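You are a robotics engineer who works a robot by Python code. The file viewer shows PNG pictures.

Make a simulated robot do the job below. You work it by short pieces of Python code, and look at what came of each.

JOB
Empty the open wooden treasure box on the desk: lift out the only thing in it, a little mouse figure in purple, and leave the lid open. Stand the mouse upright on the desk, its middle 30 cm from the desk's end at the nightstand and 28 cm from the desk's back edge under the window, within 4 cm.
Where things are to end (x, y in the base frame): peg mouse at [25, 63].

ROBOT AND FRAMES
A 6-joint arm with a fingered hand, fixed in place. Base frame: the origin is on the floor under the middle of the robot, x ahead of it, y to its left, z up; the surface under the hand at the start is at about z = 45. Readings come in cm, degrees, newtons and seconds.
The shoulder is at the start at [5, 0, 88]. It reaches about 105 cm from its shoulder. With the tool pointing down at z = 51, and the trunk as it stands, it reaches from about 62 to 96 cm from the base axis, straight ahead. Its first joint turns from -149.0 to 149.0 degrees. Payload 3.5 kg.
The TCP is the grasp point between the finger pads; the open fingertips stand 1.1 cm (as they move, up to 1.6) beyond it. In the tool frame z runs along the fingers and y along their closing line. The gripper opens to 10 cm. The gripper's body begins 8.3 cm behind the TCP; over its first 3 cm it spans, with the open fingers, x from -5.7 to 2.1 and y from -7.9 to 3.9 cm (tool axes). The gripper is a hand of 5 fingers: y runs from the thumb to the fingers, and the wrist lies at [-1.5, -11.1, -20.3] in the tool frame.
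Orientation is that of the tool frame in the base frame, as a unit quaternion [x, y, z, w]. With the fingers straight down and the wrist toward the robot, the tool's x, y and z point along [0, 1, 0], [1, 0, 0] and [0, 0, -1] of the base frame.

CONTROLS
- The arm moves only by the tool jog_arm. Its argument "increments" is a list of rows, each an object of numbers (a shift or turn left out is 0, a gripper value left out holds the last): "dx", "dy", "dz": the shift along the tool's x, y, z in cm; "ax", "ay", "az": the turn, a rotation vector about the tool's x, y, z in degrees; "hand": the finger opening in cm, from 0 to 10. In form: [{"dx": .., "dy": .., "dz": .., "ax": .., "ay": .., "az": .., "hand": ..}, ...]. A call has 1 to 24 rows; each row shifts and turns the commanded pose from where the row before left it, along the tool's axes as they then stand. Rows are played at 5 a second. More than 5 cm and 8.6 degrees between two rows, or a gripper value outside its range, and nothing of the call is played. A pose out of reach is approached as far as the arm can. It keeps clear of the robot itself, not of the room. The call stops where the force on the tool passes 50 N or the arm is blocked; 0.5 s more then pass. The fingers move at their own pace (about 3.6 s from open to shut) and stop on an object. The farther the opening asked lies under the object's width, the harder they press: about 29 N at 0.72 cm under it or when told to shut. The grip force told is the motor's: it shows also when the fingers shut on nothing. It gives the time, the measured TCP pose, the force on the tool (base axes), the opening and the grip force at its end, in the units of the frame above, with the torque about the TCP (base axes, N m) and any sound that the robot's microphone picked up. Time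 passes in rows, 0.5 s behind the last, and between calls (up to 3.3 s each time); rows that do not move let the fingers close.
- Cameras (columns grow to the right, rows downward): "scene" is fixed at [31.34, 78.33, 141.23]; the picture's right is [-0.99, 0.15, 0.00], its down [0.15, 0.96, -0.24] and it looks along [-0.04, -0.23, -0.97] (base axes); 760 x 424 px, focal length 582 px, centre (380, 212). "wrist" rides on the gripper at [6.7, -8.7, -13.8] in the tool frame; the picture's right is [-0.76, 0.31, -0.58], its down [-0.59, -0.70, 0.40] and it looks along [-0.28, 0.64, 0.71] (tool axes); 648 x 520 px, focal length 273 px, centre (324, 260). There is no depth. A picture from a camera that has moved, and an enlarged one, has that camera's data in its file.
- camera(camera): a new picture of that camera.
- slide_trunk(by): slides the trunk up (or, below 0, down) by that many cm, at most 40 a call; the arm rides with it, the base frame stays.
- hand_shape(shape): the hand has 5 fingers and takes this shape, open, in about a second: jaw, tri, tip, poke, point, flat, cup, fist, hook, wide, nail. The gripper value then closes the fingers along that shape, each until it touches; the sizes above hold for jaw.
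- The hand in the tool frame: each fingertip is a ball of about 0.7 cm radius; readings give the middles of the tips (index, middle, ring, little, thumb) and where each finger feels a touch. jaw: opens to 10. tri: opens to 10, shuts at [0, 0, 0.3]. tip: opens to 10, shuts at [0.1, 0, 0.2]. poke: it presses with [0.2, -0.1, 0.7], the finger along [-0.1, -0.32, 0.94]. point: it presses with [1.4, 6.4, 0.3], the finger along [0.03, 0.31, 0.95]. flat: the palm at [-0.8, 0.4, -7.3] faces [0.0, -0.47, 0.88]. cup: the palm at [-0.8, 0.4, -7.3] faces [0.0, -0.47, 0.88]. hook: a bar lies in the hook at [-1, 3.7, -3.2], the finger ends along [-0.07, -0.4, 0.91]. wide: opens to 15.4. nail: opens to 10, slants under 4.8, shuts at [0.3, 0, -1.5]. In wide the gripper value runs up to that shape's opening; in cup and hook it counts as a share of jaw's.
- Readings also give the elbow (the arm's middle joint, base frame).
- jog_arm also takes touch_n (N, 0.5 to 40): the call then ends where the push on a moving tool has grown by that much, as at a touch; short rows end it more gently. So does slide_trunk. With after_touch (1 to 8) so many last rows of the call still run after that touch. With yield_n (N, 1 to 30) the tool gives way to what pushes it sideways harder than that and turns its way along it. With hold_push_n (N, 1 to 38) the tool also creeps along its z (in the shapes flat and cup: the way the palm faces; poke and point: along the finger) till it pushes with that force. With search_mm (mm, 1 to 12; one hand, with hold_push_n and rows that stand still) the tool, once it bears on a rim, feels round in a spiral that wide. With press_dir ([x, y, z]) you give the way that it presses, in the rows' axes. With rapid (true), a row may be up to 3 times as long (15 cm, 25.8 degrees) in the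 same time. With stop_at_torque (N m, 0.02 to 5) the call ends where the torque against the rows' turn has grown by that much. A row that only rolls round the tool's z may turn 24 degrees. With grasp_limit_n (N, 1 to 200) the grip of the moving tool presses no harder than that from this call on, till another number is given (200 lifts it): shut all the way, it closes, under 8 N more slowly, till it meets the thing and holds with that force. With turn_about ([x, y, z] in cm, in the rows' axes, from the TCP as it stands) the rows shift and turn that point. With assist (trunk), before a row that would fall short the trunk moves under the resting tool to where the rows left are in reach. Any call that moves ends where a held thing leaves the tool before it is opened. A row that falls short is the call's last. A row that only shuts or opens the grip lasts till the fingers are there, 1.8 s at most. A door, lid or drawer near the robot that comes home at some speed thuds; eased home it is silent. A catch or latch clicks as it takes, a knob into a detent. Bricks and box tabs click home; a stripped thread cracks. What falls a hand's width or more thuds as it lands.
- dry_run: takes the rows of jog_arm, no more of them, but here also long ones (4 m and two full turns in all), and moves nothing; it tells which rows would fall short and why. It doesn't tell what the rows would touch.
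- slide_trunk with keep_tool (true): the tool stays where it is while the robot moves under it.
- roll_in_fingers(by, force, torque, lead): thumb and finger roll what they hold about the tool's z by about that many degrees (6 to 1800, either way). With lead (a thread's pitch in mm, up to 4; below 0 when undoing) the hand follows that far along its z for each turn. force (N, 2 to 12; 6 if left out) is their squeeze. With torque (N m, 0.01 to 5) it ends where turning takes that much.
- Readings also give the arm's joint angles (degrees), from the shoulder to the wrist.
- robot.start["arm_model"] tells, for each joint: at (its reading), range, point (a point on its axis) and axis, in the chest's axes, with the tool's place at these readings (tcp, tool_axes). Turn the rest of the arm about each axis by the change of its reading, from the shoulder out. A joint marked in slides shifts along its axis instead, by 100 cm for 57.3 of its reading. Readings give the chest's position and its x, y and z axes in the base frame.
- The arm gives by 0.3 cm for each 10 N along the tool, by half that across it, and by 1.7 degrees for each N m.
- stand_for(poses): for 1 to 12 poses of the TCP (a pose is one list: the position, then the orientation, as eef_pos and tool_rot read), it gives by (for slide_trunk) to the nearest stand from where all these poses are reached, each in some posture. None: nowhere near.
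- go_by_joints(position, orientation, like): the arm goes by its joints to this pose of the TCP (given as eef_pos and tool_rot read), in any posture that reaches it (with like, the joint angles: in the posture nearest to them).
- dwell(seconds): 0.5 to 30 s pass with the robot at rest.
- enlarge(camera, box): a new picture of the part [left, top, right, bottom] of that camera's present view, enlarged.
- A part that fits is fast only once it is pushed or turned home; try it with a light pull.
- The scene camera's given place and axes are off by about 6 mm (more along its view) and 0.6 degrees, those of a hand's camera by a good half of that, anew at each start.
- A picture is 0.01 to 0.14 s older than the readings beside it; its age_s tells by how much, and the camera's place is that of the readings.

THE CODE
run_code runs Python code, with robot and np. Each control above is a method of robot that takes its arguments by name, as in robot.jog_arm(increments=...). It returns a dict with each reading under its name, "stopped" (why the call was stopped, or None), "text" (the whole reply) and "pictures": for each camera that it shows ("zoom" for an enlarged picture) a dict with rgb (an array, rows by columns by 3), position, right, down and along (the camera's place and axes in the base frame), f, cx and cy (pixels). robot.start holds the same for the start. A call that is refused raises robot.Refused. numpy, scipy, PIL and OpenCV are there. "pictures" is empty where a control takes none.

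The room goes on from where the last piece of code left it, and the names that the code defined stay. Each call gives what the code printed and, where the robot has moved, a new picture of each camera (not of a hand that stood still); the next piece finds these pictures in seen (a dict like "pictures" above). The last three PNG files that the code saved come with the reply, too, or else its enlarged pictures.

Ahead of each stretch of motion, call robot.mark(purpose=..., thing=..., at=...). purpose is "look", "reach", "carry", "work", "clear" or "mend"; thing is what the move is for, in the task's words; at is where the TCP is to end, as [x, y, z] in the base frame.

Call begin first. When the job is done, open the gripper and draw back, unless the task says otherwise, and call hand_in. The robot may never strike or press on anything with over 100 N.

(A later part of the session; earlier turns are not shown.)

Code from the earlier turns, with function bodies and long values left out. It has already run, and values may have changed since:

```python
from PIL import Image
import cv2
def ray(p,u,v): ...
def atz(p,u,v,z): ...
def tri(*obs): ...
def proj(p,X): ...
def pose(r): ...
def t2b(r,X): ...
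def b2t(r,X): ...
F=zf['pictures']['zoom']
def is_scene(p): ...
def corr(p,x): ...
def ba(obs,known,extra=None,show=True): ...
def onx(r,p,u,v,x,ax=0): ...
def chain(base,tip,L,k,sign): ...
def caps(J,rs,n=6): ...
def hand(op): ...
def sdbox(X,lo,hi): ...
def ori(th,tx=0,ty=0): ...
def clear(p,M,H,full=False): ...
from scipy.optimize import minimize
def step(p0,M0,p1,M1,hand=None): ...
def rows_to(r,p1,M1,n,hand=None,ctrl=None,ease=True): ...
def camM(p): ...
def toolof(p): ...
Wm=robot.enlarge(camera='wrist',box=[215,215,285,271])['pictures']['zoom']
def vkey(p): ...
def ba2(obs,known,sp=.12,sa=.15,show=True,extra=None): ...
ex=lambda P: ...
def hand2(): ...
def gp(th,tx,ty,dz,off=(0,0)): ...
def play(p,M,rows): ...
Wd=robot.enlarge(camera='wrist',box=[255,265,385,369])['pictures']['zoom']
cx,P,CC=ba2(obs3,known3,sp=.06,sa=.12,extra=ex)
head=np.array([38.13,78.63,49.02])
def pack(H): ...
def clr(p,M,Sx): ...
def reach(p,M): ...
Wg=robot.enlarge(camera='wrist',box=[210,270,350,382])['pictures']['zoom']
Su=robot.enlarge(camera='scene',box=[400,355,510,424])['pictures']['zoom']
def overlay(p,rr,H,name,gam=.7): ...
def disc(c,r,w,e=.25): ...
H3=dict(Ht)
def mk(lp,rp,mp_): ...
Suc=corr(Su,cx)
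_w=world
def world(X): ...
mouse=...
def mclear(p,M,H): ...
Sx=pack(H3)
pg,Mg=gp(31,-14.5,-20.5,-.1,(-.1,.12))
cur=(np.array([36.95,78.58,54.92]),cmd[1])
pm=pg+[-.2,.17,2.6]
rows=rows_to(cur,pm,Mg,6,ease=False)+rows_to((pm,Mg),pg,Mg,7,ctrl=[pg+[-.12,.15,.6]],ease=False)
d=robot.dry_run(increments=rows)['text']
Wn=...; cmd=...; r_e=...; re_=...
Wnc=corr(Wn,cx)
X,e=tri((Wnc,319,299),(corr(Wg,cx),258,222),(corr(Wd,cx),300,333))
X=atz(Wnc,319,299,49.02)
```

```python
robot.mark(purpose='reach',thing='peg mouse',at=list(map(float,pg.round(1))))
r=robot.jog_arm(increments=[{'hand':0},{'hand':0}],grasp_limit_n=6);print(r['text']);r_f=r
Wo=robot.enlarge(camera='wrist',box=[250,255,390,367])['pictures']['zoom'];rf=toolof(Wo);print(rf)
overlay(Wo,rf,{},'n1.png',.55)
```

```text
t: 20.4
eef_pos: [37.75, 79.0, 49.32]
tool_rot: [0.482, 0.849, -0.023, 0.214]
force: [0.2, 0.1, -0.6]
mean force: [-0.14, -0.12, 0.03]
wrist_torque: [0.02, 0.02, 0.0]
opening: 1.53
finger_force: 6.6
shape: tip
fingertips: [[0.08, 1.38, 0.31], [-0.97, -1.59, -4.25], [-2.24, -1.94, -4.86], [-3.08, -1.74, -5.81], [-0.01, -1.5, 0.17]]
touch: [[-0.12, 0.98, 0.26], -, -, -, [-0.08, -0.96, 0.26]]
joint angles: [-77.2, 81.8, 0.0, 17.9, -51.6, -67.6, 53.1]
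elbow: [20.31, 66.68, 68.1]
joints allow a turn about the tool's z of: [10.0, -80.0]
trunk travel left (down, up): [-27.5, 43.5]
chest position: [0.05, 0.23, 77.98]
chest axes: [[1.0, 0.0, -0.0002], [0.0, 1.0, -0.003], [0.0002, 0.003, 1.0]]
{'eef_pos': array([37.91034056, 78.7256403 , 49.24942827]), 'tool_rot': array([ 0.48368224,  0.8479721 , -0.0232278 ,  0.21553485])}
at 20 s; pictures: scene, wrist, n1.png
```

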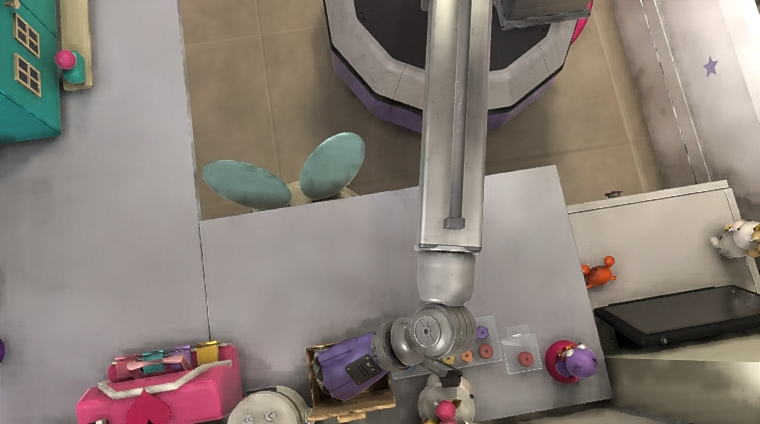

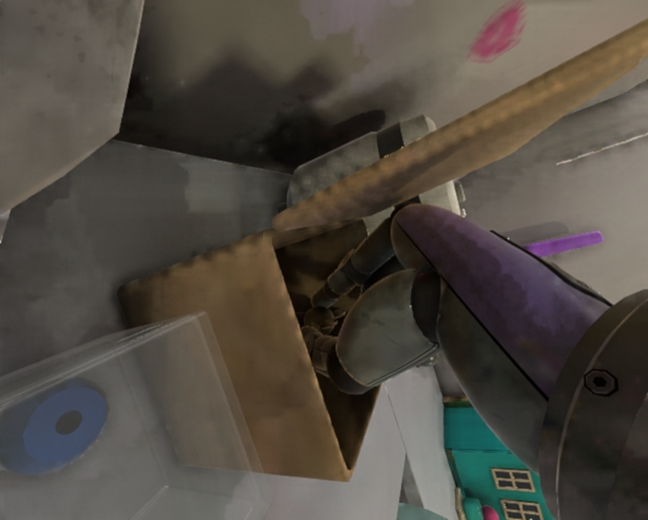

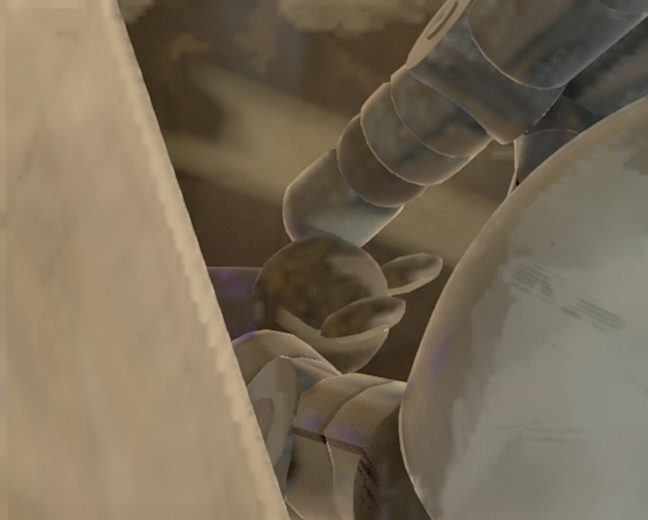

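```python
from scipy.interpolate import PchipInterpolator
cur=(np.array([37.9,78.73,49.22]),Mg)
hd=np.array([38.1,78.47,49.0]);offm=hd-cur[0]
H4=dict(H3);H4['mouse']=np.array([[*((hd+[a,b,-z]-cur[0])@Mg),rr] for a,b,z,rr in[(0,0,0,1),(0,0,2,1)]+[(np.cos(t),np.sin(t),3.5,.2) for t in np.arange(0,6.28,.5)]])
pp=np.array([25-offm[0],63-offm[1],48.9])
K=np.array([cur[0],[37.75,78.85,50.1],[37.5,78.87,51.9],[37.0,78.6,55.0],[36.2,77.8,58.0],[34.0,75.0,59.2],[30.3,70.2,57.8],[26.4,65.2,54.0],pp+[.1,.1,2.2],pp+[0,0,1.6]])
T=[0,2,4,7,10,13,16,19,22,23]
path=PchipInterpolator(T,K)(np.arange(24))
rows=[step(a,Mg,b,Mg) for a,b in zip(path[:-1],path[1:])]
print([clear(p,Mg,H4,True)[0] for p in path])
d=robot.dry_run(increments=rows)['text'];print(d)
if d.startswith('every'):
    robot.mark(purpose='carry',thing='peg mouse',at=list(map(float,pp.round(1))))
    r=robot.jog_arm(increments=rows);print(r['text']);r_g=r
    Wp=robot.enlarge(camera='wrist',box=[230,255,390,383])['pictures']['zoom'];rg=toolof(Wp);print(rg)
    Sp=robot.enlarge(camera='scene',box=[290,325,410,424])['pictures']['zoom']
```

```text
[(-0.01, 'middle', '+x'), (0.13, 'middle', '+x'), (0.23, 'thumb', 'front'), (0.25, 'thumb', 'front'), (0.25, 'thumb', 'front'), (0.33, 'thumb', 'front'), (0.53, 'thumb', 'front'), (0.95, 'thumb', 'front'), (0.86, 'mouse', 'front'), (0.69, 'mouse', 'front'), (1.08, 'mouse', 'front'), (1.57, 'mouse', 'front'), (2.02, 'mouse', 'front'), (2.2, 'mouse', 'front'), (2.44, 'mouse', 'front'), (3.37, 'mouse', 'front'), (4.76, 'mouse', 'front'), (6.51, 'mouse', '-x'), (6.1, 'mouse', 'desk'), (4.78, 'mouse', 'desk'), (3.7, 'mouse', 'desk'), (2.7, 'mouse', 'desk'), (1.88, 'mouse', 'desk'), (1.28, 'mouse', 'desk')]
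every row is in reach
fingertips at the last pose, as now bent (base frame): [[26.0, 64.1, 50.5], [22.4, 62.8, 54.5], [22.5, 61.7, 55.6], [22.6, 61.3, 56.7], [23.6, 62.5, 50.1]]
t: 25.5
eef_pos: [24.63, 63.44, 50.76]
tool_rot: [0.482, 0.849, -0.02, 0.215]
force: [0.5, -0.1, -0.6]
wrist_torque: [0.02, 0.0, 0.01]
opening: 1.39
finger_force: 5.3
shape: tip
fingertips: [[0.08, 1.38, 0.31], [-0.81, -1.45, -4.92], [-2.31, -1.93, -5.52], [-3.24, -1.72, -6.24], [-0.01, -1.54, 0.29]]
touch: [[-0.14, 0.99, 0.25], -, -, -, [-0.15, -0.96, 0.37]]
joint angles: [-86.2, 80.6, 0.0, 8.0, -52.7, -73.8, 59.9]
elbow: [8.47, 51.28, 69.4]
joints allow a turn about the tool's z of: [70.0, -120.0]
trunk travel left (down, up): [-27.5, 43.5]
chest position: [0.02, 0.2, 77.98]
chest axes: [[1.0, 0.0, 0.0001], [0.0, 1.0, -0.0027], [-0.0001, 0.0027, 1.0]]
{'eef_pos': array([24.6228094 , 63.35312407, 50.6113257 ]), 'tool_rot': array([ 0.48184182,  0.84859846, -0.02270028,  0.21724136])}
at 26 s; pictures: scene, wrist, 087_zoom.png, 088_zoom.png
```

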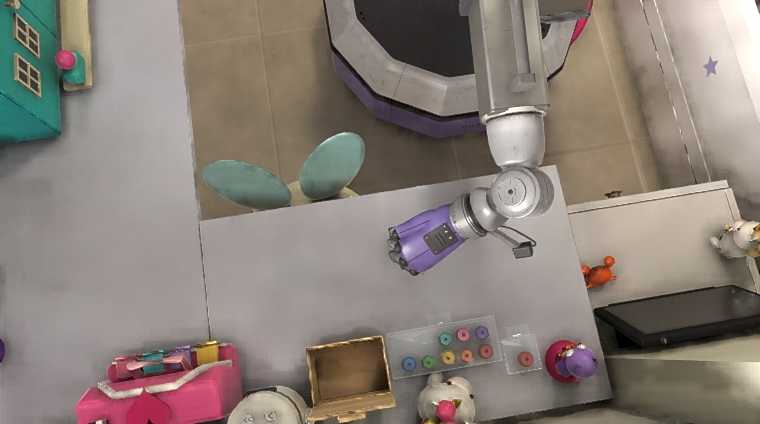

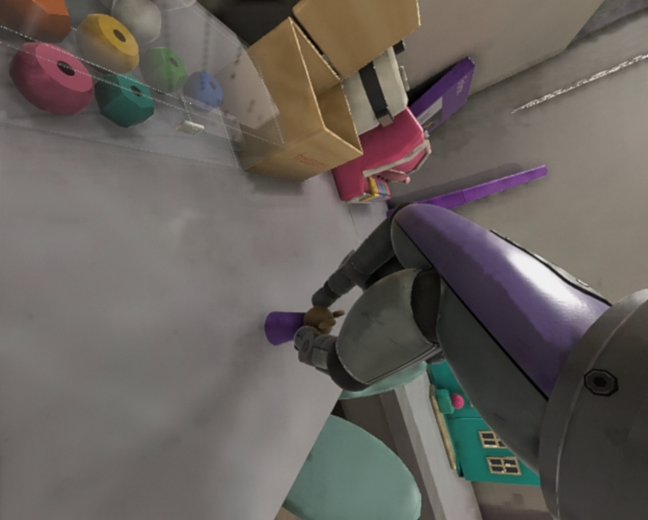

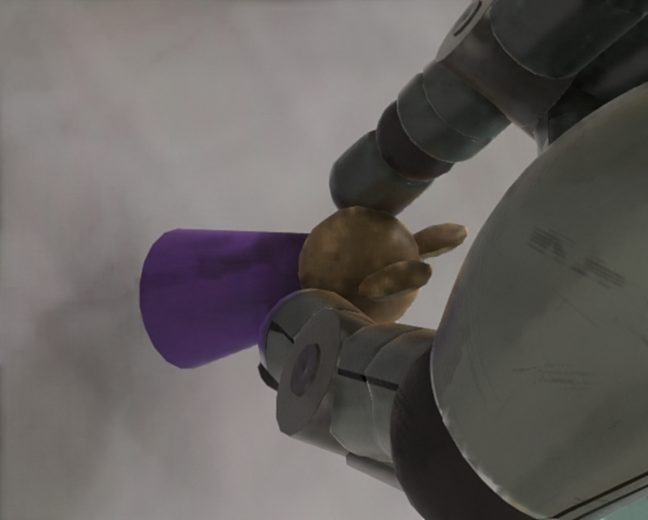

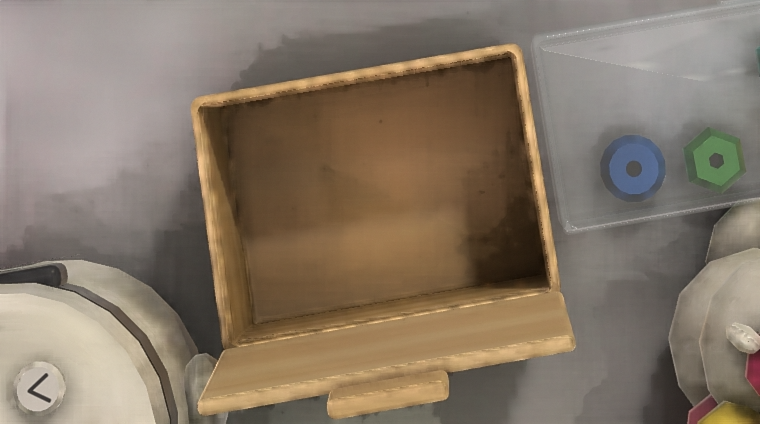

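```python
Wpc=corr(Wp,cx)
o,d=ray(Wpc,360,266);h0=t2b(rg,[-.2,0,.3]);hp=o+d*((h0-o)@d);print(hp.round(2),b2t(rg,hp).round(2))
im=Wp['rgb'].copy()
for t in np.arange(0,6.28,.15):
    cv2.circle(im,tuple(int(a) for a in proj(Wpc,hp+[1.17*np.cos(t),1.17*np.sin(t),-3.7])),1,(0,255,0),-1)
Image.fromarray(im).save('u.png')
```

```text
[24.77 63.03 50.39] [-0.24 -0.09  0.33]
at 26 s; pictures: u.png
```

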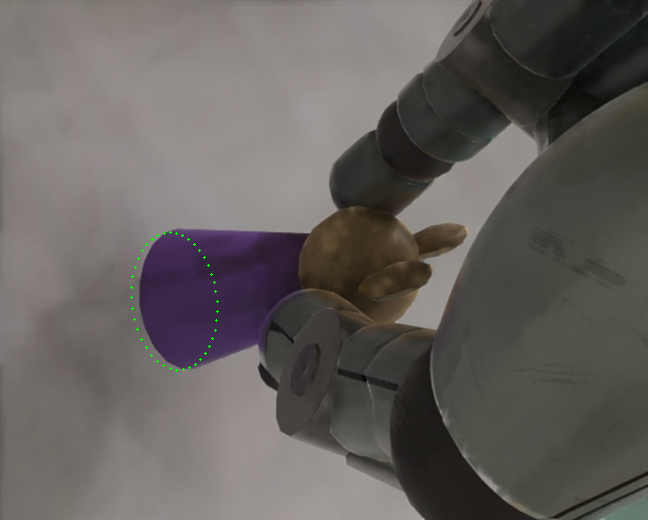

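```python
def brow(d,M,**k):
    v=M.T@np.array(d,float);return dict(dx=float(v[0]),dy=float(v[1]),dz=float(v[2]),**k)
robot.mark(purpose='carry',thing='peg mouse',at=[24.8,63.3,48.8])
rows=[brow([.1*z if z>.2 else 0,0,-z],Mg) for z in(.45,.45,.35,.2,.12,.1,.1,.1,.1,.1)]
r=robot.jog_arm(increments=rows,touch_n=1.5);print(r['text']);r_h=r
Wq=robot.enlarge(camera='wrist',box=[230,255,390,383])['pictures']['zoom'];rh=toolof(Wq);print(rh)
```

```text
t: 27.7
eef_pos: [24.89, 63.4, 48.87]
tool_rot: [0.482, 0.849, -0.02, 0.215]
force: [0.7, 0.8, 0.4]
wrist_torque: [-0.03, -0.02, 0.0]
opening: 1.37
finger_force: 6.0
shape: tip
fingertips: [[0.08, 1.38, 0.31], [-0.81, -1.45, -4.92], [-2.31, -1.93, -5.52], [-3.24, -1.72, -6.24], [0.09, -1.47, 0.28]]
touch: [[-0.11, 1.03, 0.34], -, -, -, [-0.02, -0.83, 0.32]]
joint angles: [-86.0, 79.0, 0.0, 8.2, -53.1, -72.7, 61.1]
elbow: [8.61, 51.37, 67.87]
joints allow a turn about the tool's z of: [70.0, -130.0]
trunk travel left (down, up): [-27.5, 43.5]
chest position: [0.02, 0.2, 77.98]
chest axes: [[1.0, 0.0, 0.0001], [0.0, 1.0, -0.0027], [-0.0001, 0.0027, 1.0]]
stopped in row 9: the force on the tool changed by as much as was asked; the commanded pose now lies on the row's line, as far along as the tool got
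{'eef_pos': array([24.79102219, 63.29049941, 48.95873691]), 'tool_rot': array([ 0.48275983,  0.84823184, -0.02329033,  0.21657157])}
at 28 s; pictures: scene, wrist, 091_zoom.png
```

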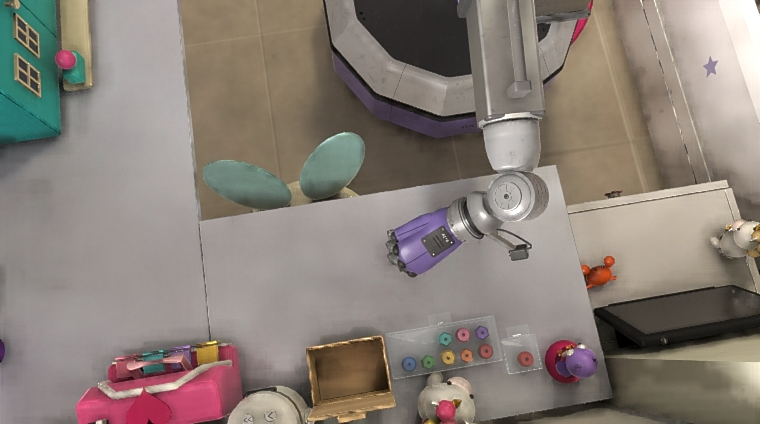

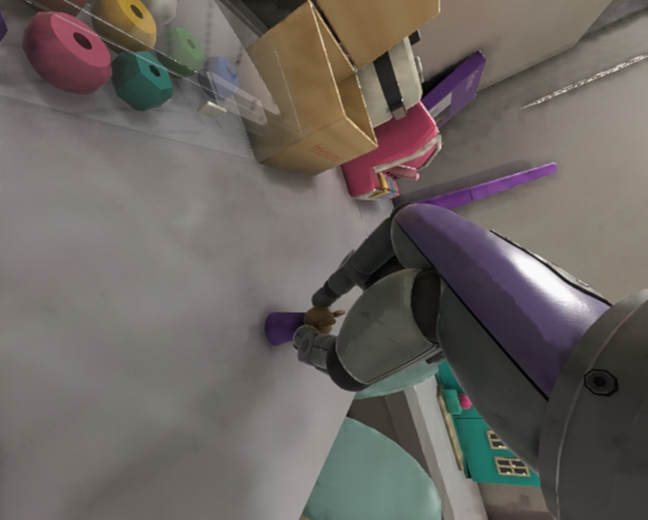

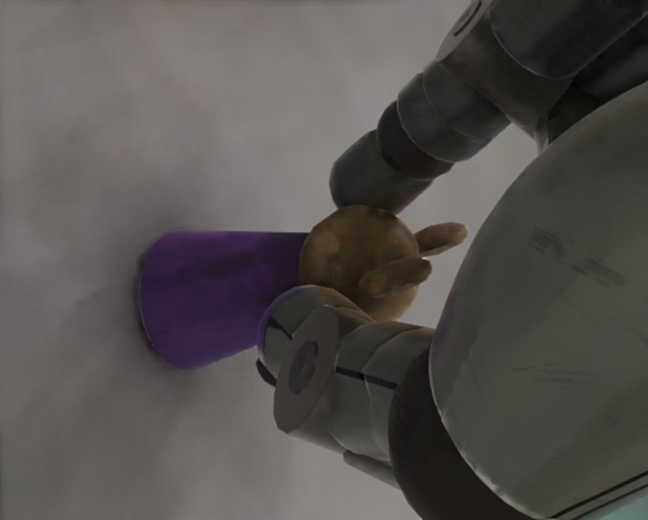

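```python
p0=rh['eef_pos'];pend=np.array([17.5,58.5,62.])
robot.mark(purpose='clear',thing='peg mouse',at=list(map(float,pend)))
K=np.array([p0,p0+[-.1,.05,.7],p0+[-.6,.2,3.5],p0+[-2.8,-1.2,8.5],pend+[.4,.3,-.3],pend])
path=PchipInterpolator([0,1,3,6,10,11],K)(np.arange(12))
rows=[{'hand':3.8}]+[step(a,Mg,b,Mg,hand=(4.2 if i==0 else 10)) for i,(a,b) in enumerate(zip(path[:-1],path[1:]))]
d=robot.dry_run(increments=rows)['text'];print(d)
if d.startswith('every'):
    r=robot.jog_arm(increments=rows);print(r['text'])
    Sz=robot.enlarge(camera='scene',box=[372,228,472,284])['pictures']['zoom']
    Wz0=robot.camera(camera='wrist')['pictures']['wrist'];u,v=proj(Wz0,[25,63,47]);print(u,v)
    Wz=robot.enlarge(camera='wrist',box=[int(u-60),int(v-48),int(u+60),int(v+48)])['pictures']['zoom']
```

```text
every row is in reach
fingertips at the last pose, as now bent (base frame): [[18.8, 59.3, 61.8], [15.0, 58.3, 66.3], [15.1, 57.0, 67.4], [15.4, 56.6, 68.5], [16.4, 57.7, 61.3]]
t: 32.0
eef_pos: [17.59, 58.56, 61.85]
tool_rot: [0.482, 0.849, -0.019, 0.216]
force: [0.0, -0.7, 0.5]
wrist_torque: [-0.03, 0.0, 0.02]
opening: 9.95
finger_force: 0.1
shape: tip
fingertips: [[0.04, 5.66, -0.08], [-0.89, -1.12, -3.26], [-2.29, -1.53, -4.05], [-3.3, -1.58, -4.95], [0.0, -5.8, 0.29]]
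joint angles: [-93.0, 91.1, 0.0, 4.7, -51.5, -85.5, 55.8]
elbow: [2.61, 45.91, 79.02]
joints allow a turn about the tool's z of: [50.0, -100.0]
trunk travel left (down, up): [-27.5, 43.5]
chest position: [0.01, 0.19, 77.98]
chest axes: [[1.0, 0.0, 0.0003], [0.0, 1.0, -0.0025], [-0.0003, 0.0025, 1.0]]
218.49258888219904 271.9661031735523
at 32 s; pictures: scene, wrist, 095_zoom.png, 097_zoom.png
```

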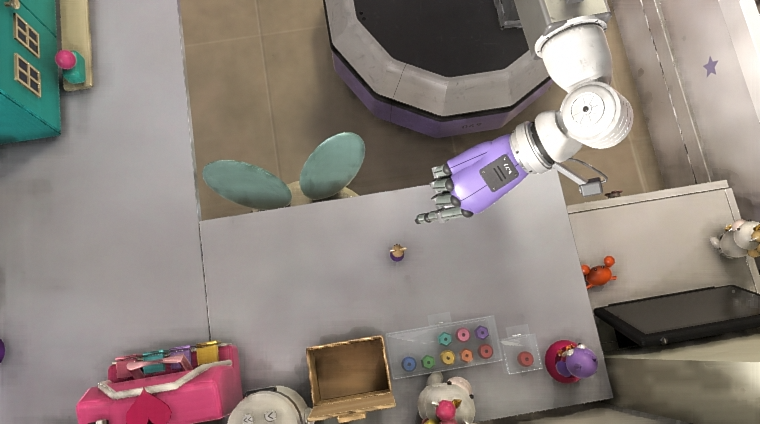

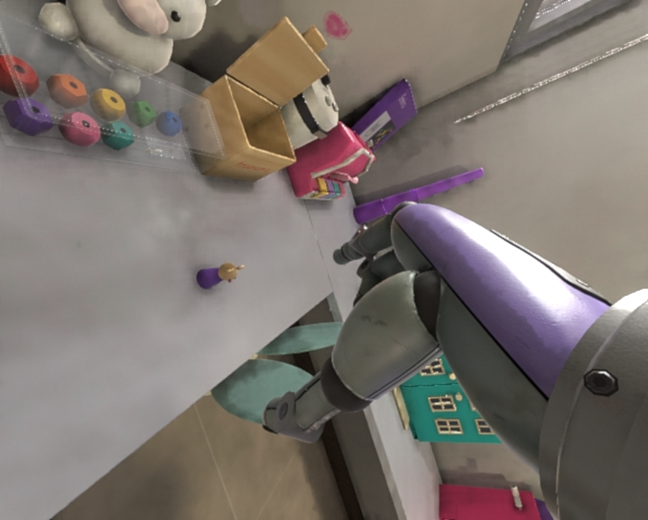

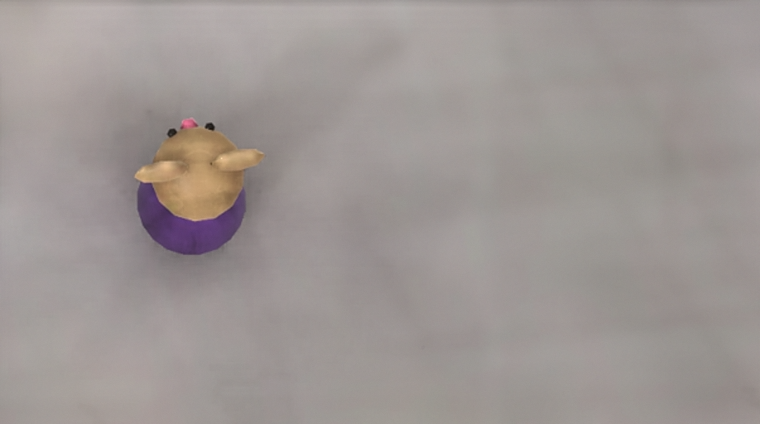

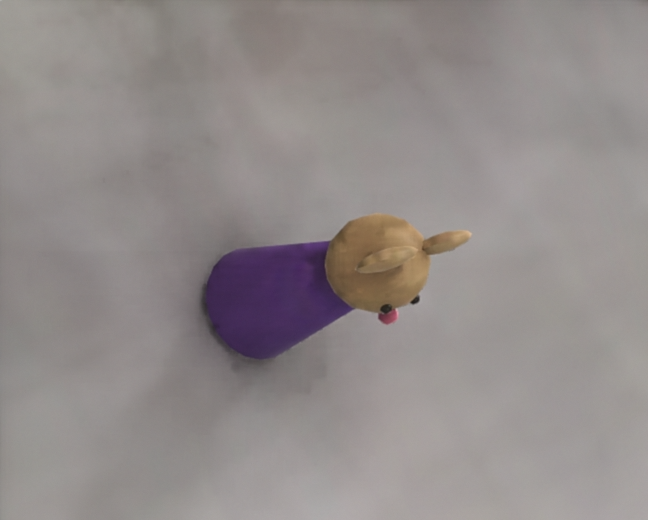

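```python
X,e=tri((corr(Sz,cx),198,174),(corr(Wz,cx),378,262));b=atz(corr(Sz,cx),191,201,45)
c=atz(corr(F,cx),682,349,45)
print('head',X,e,'base',b.round(2),'desk corner',c.round(2),'from end',round(b[0]-c[0],1),'from back',round(c[1]-b[1],1))
```

```text
head [25.03 63.   48.56] [0.09, 0.09] base [25.04 63.09 45.  ] desk corner [-4.74 91.19 45.  ] from end 29.8 from back 28.1
at 32 s; pictures: none, as the robot has not moved
```

Request:
hand_in()

```text
Handed in.
```

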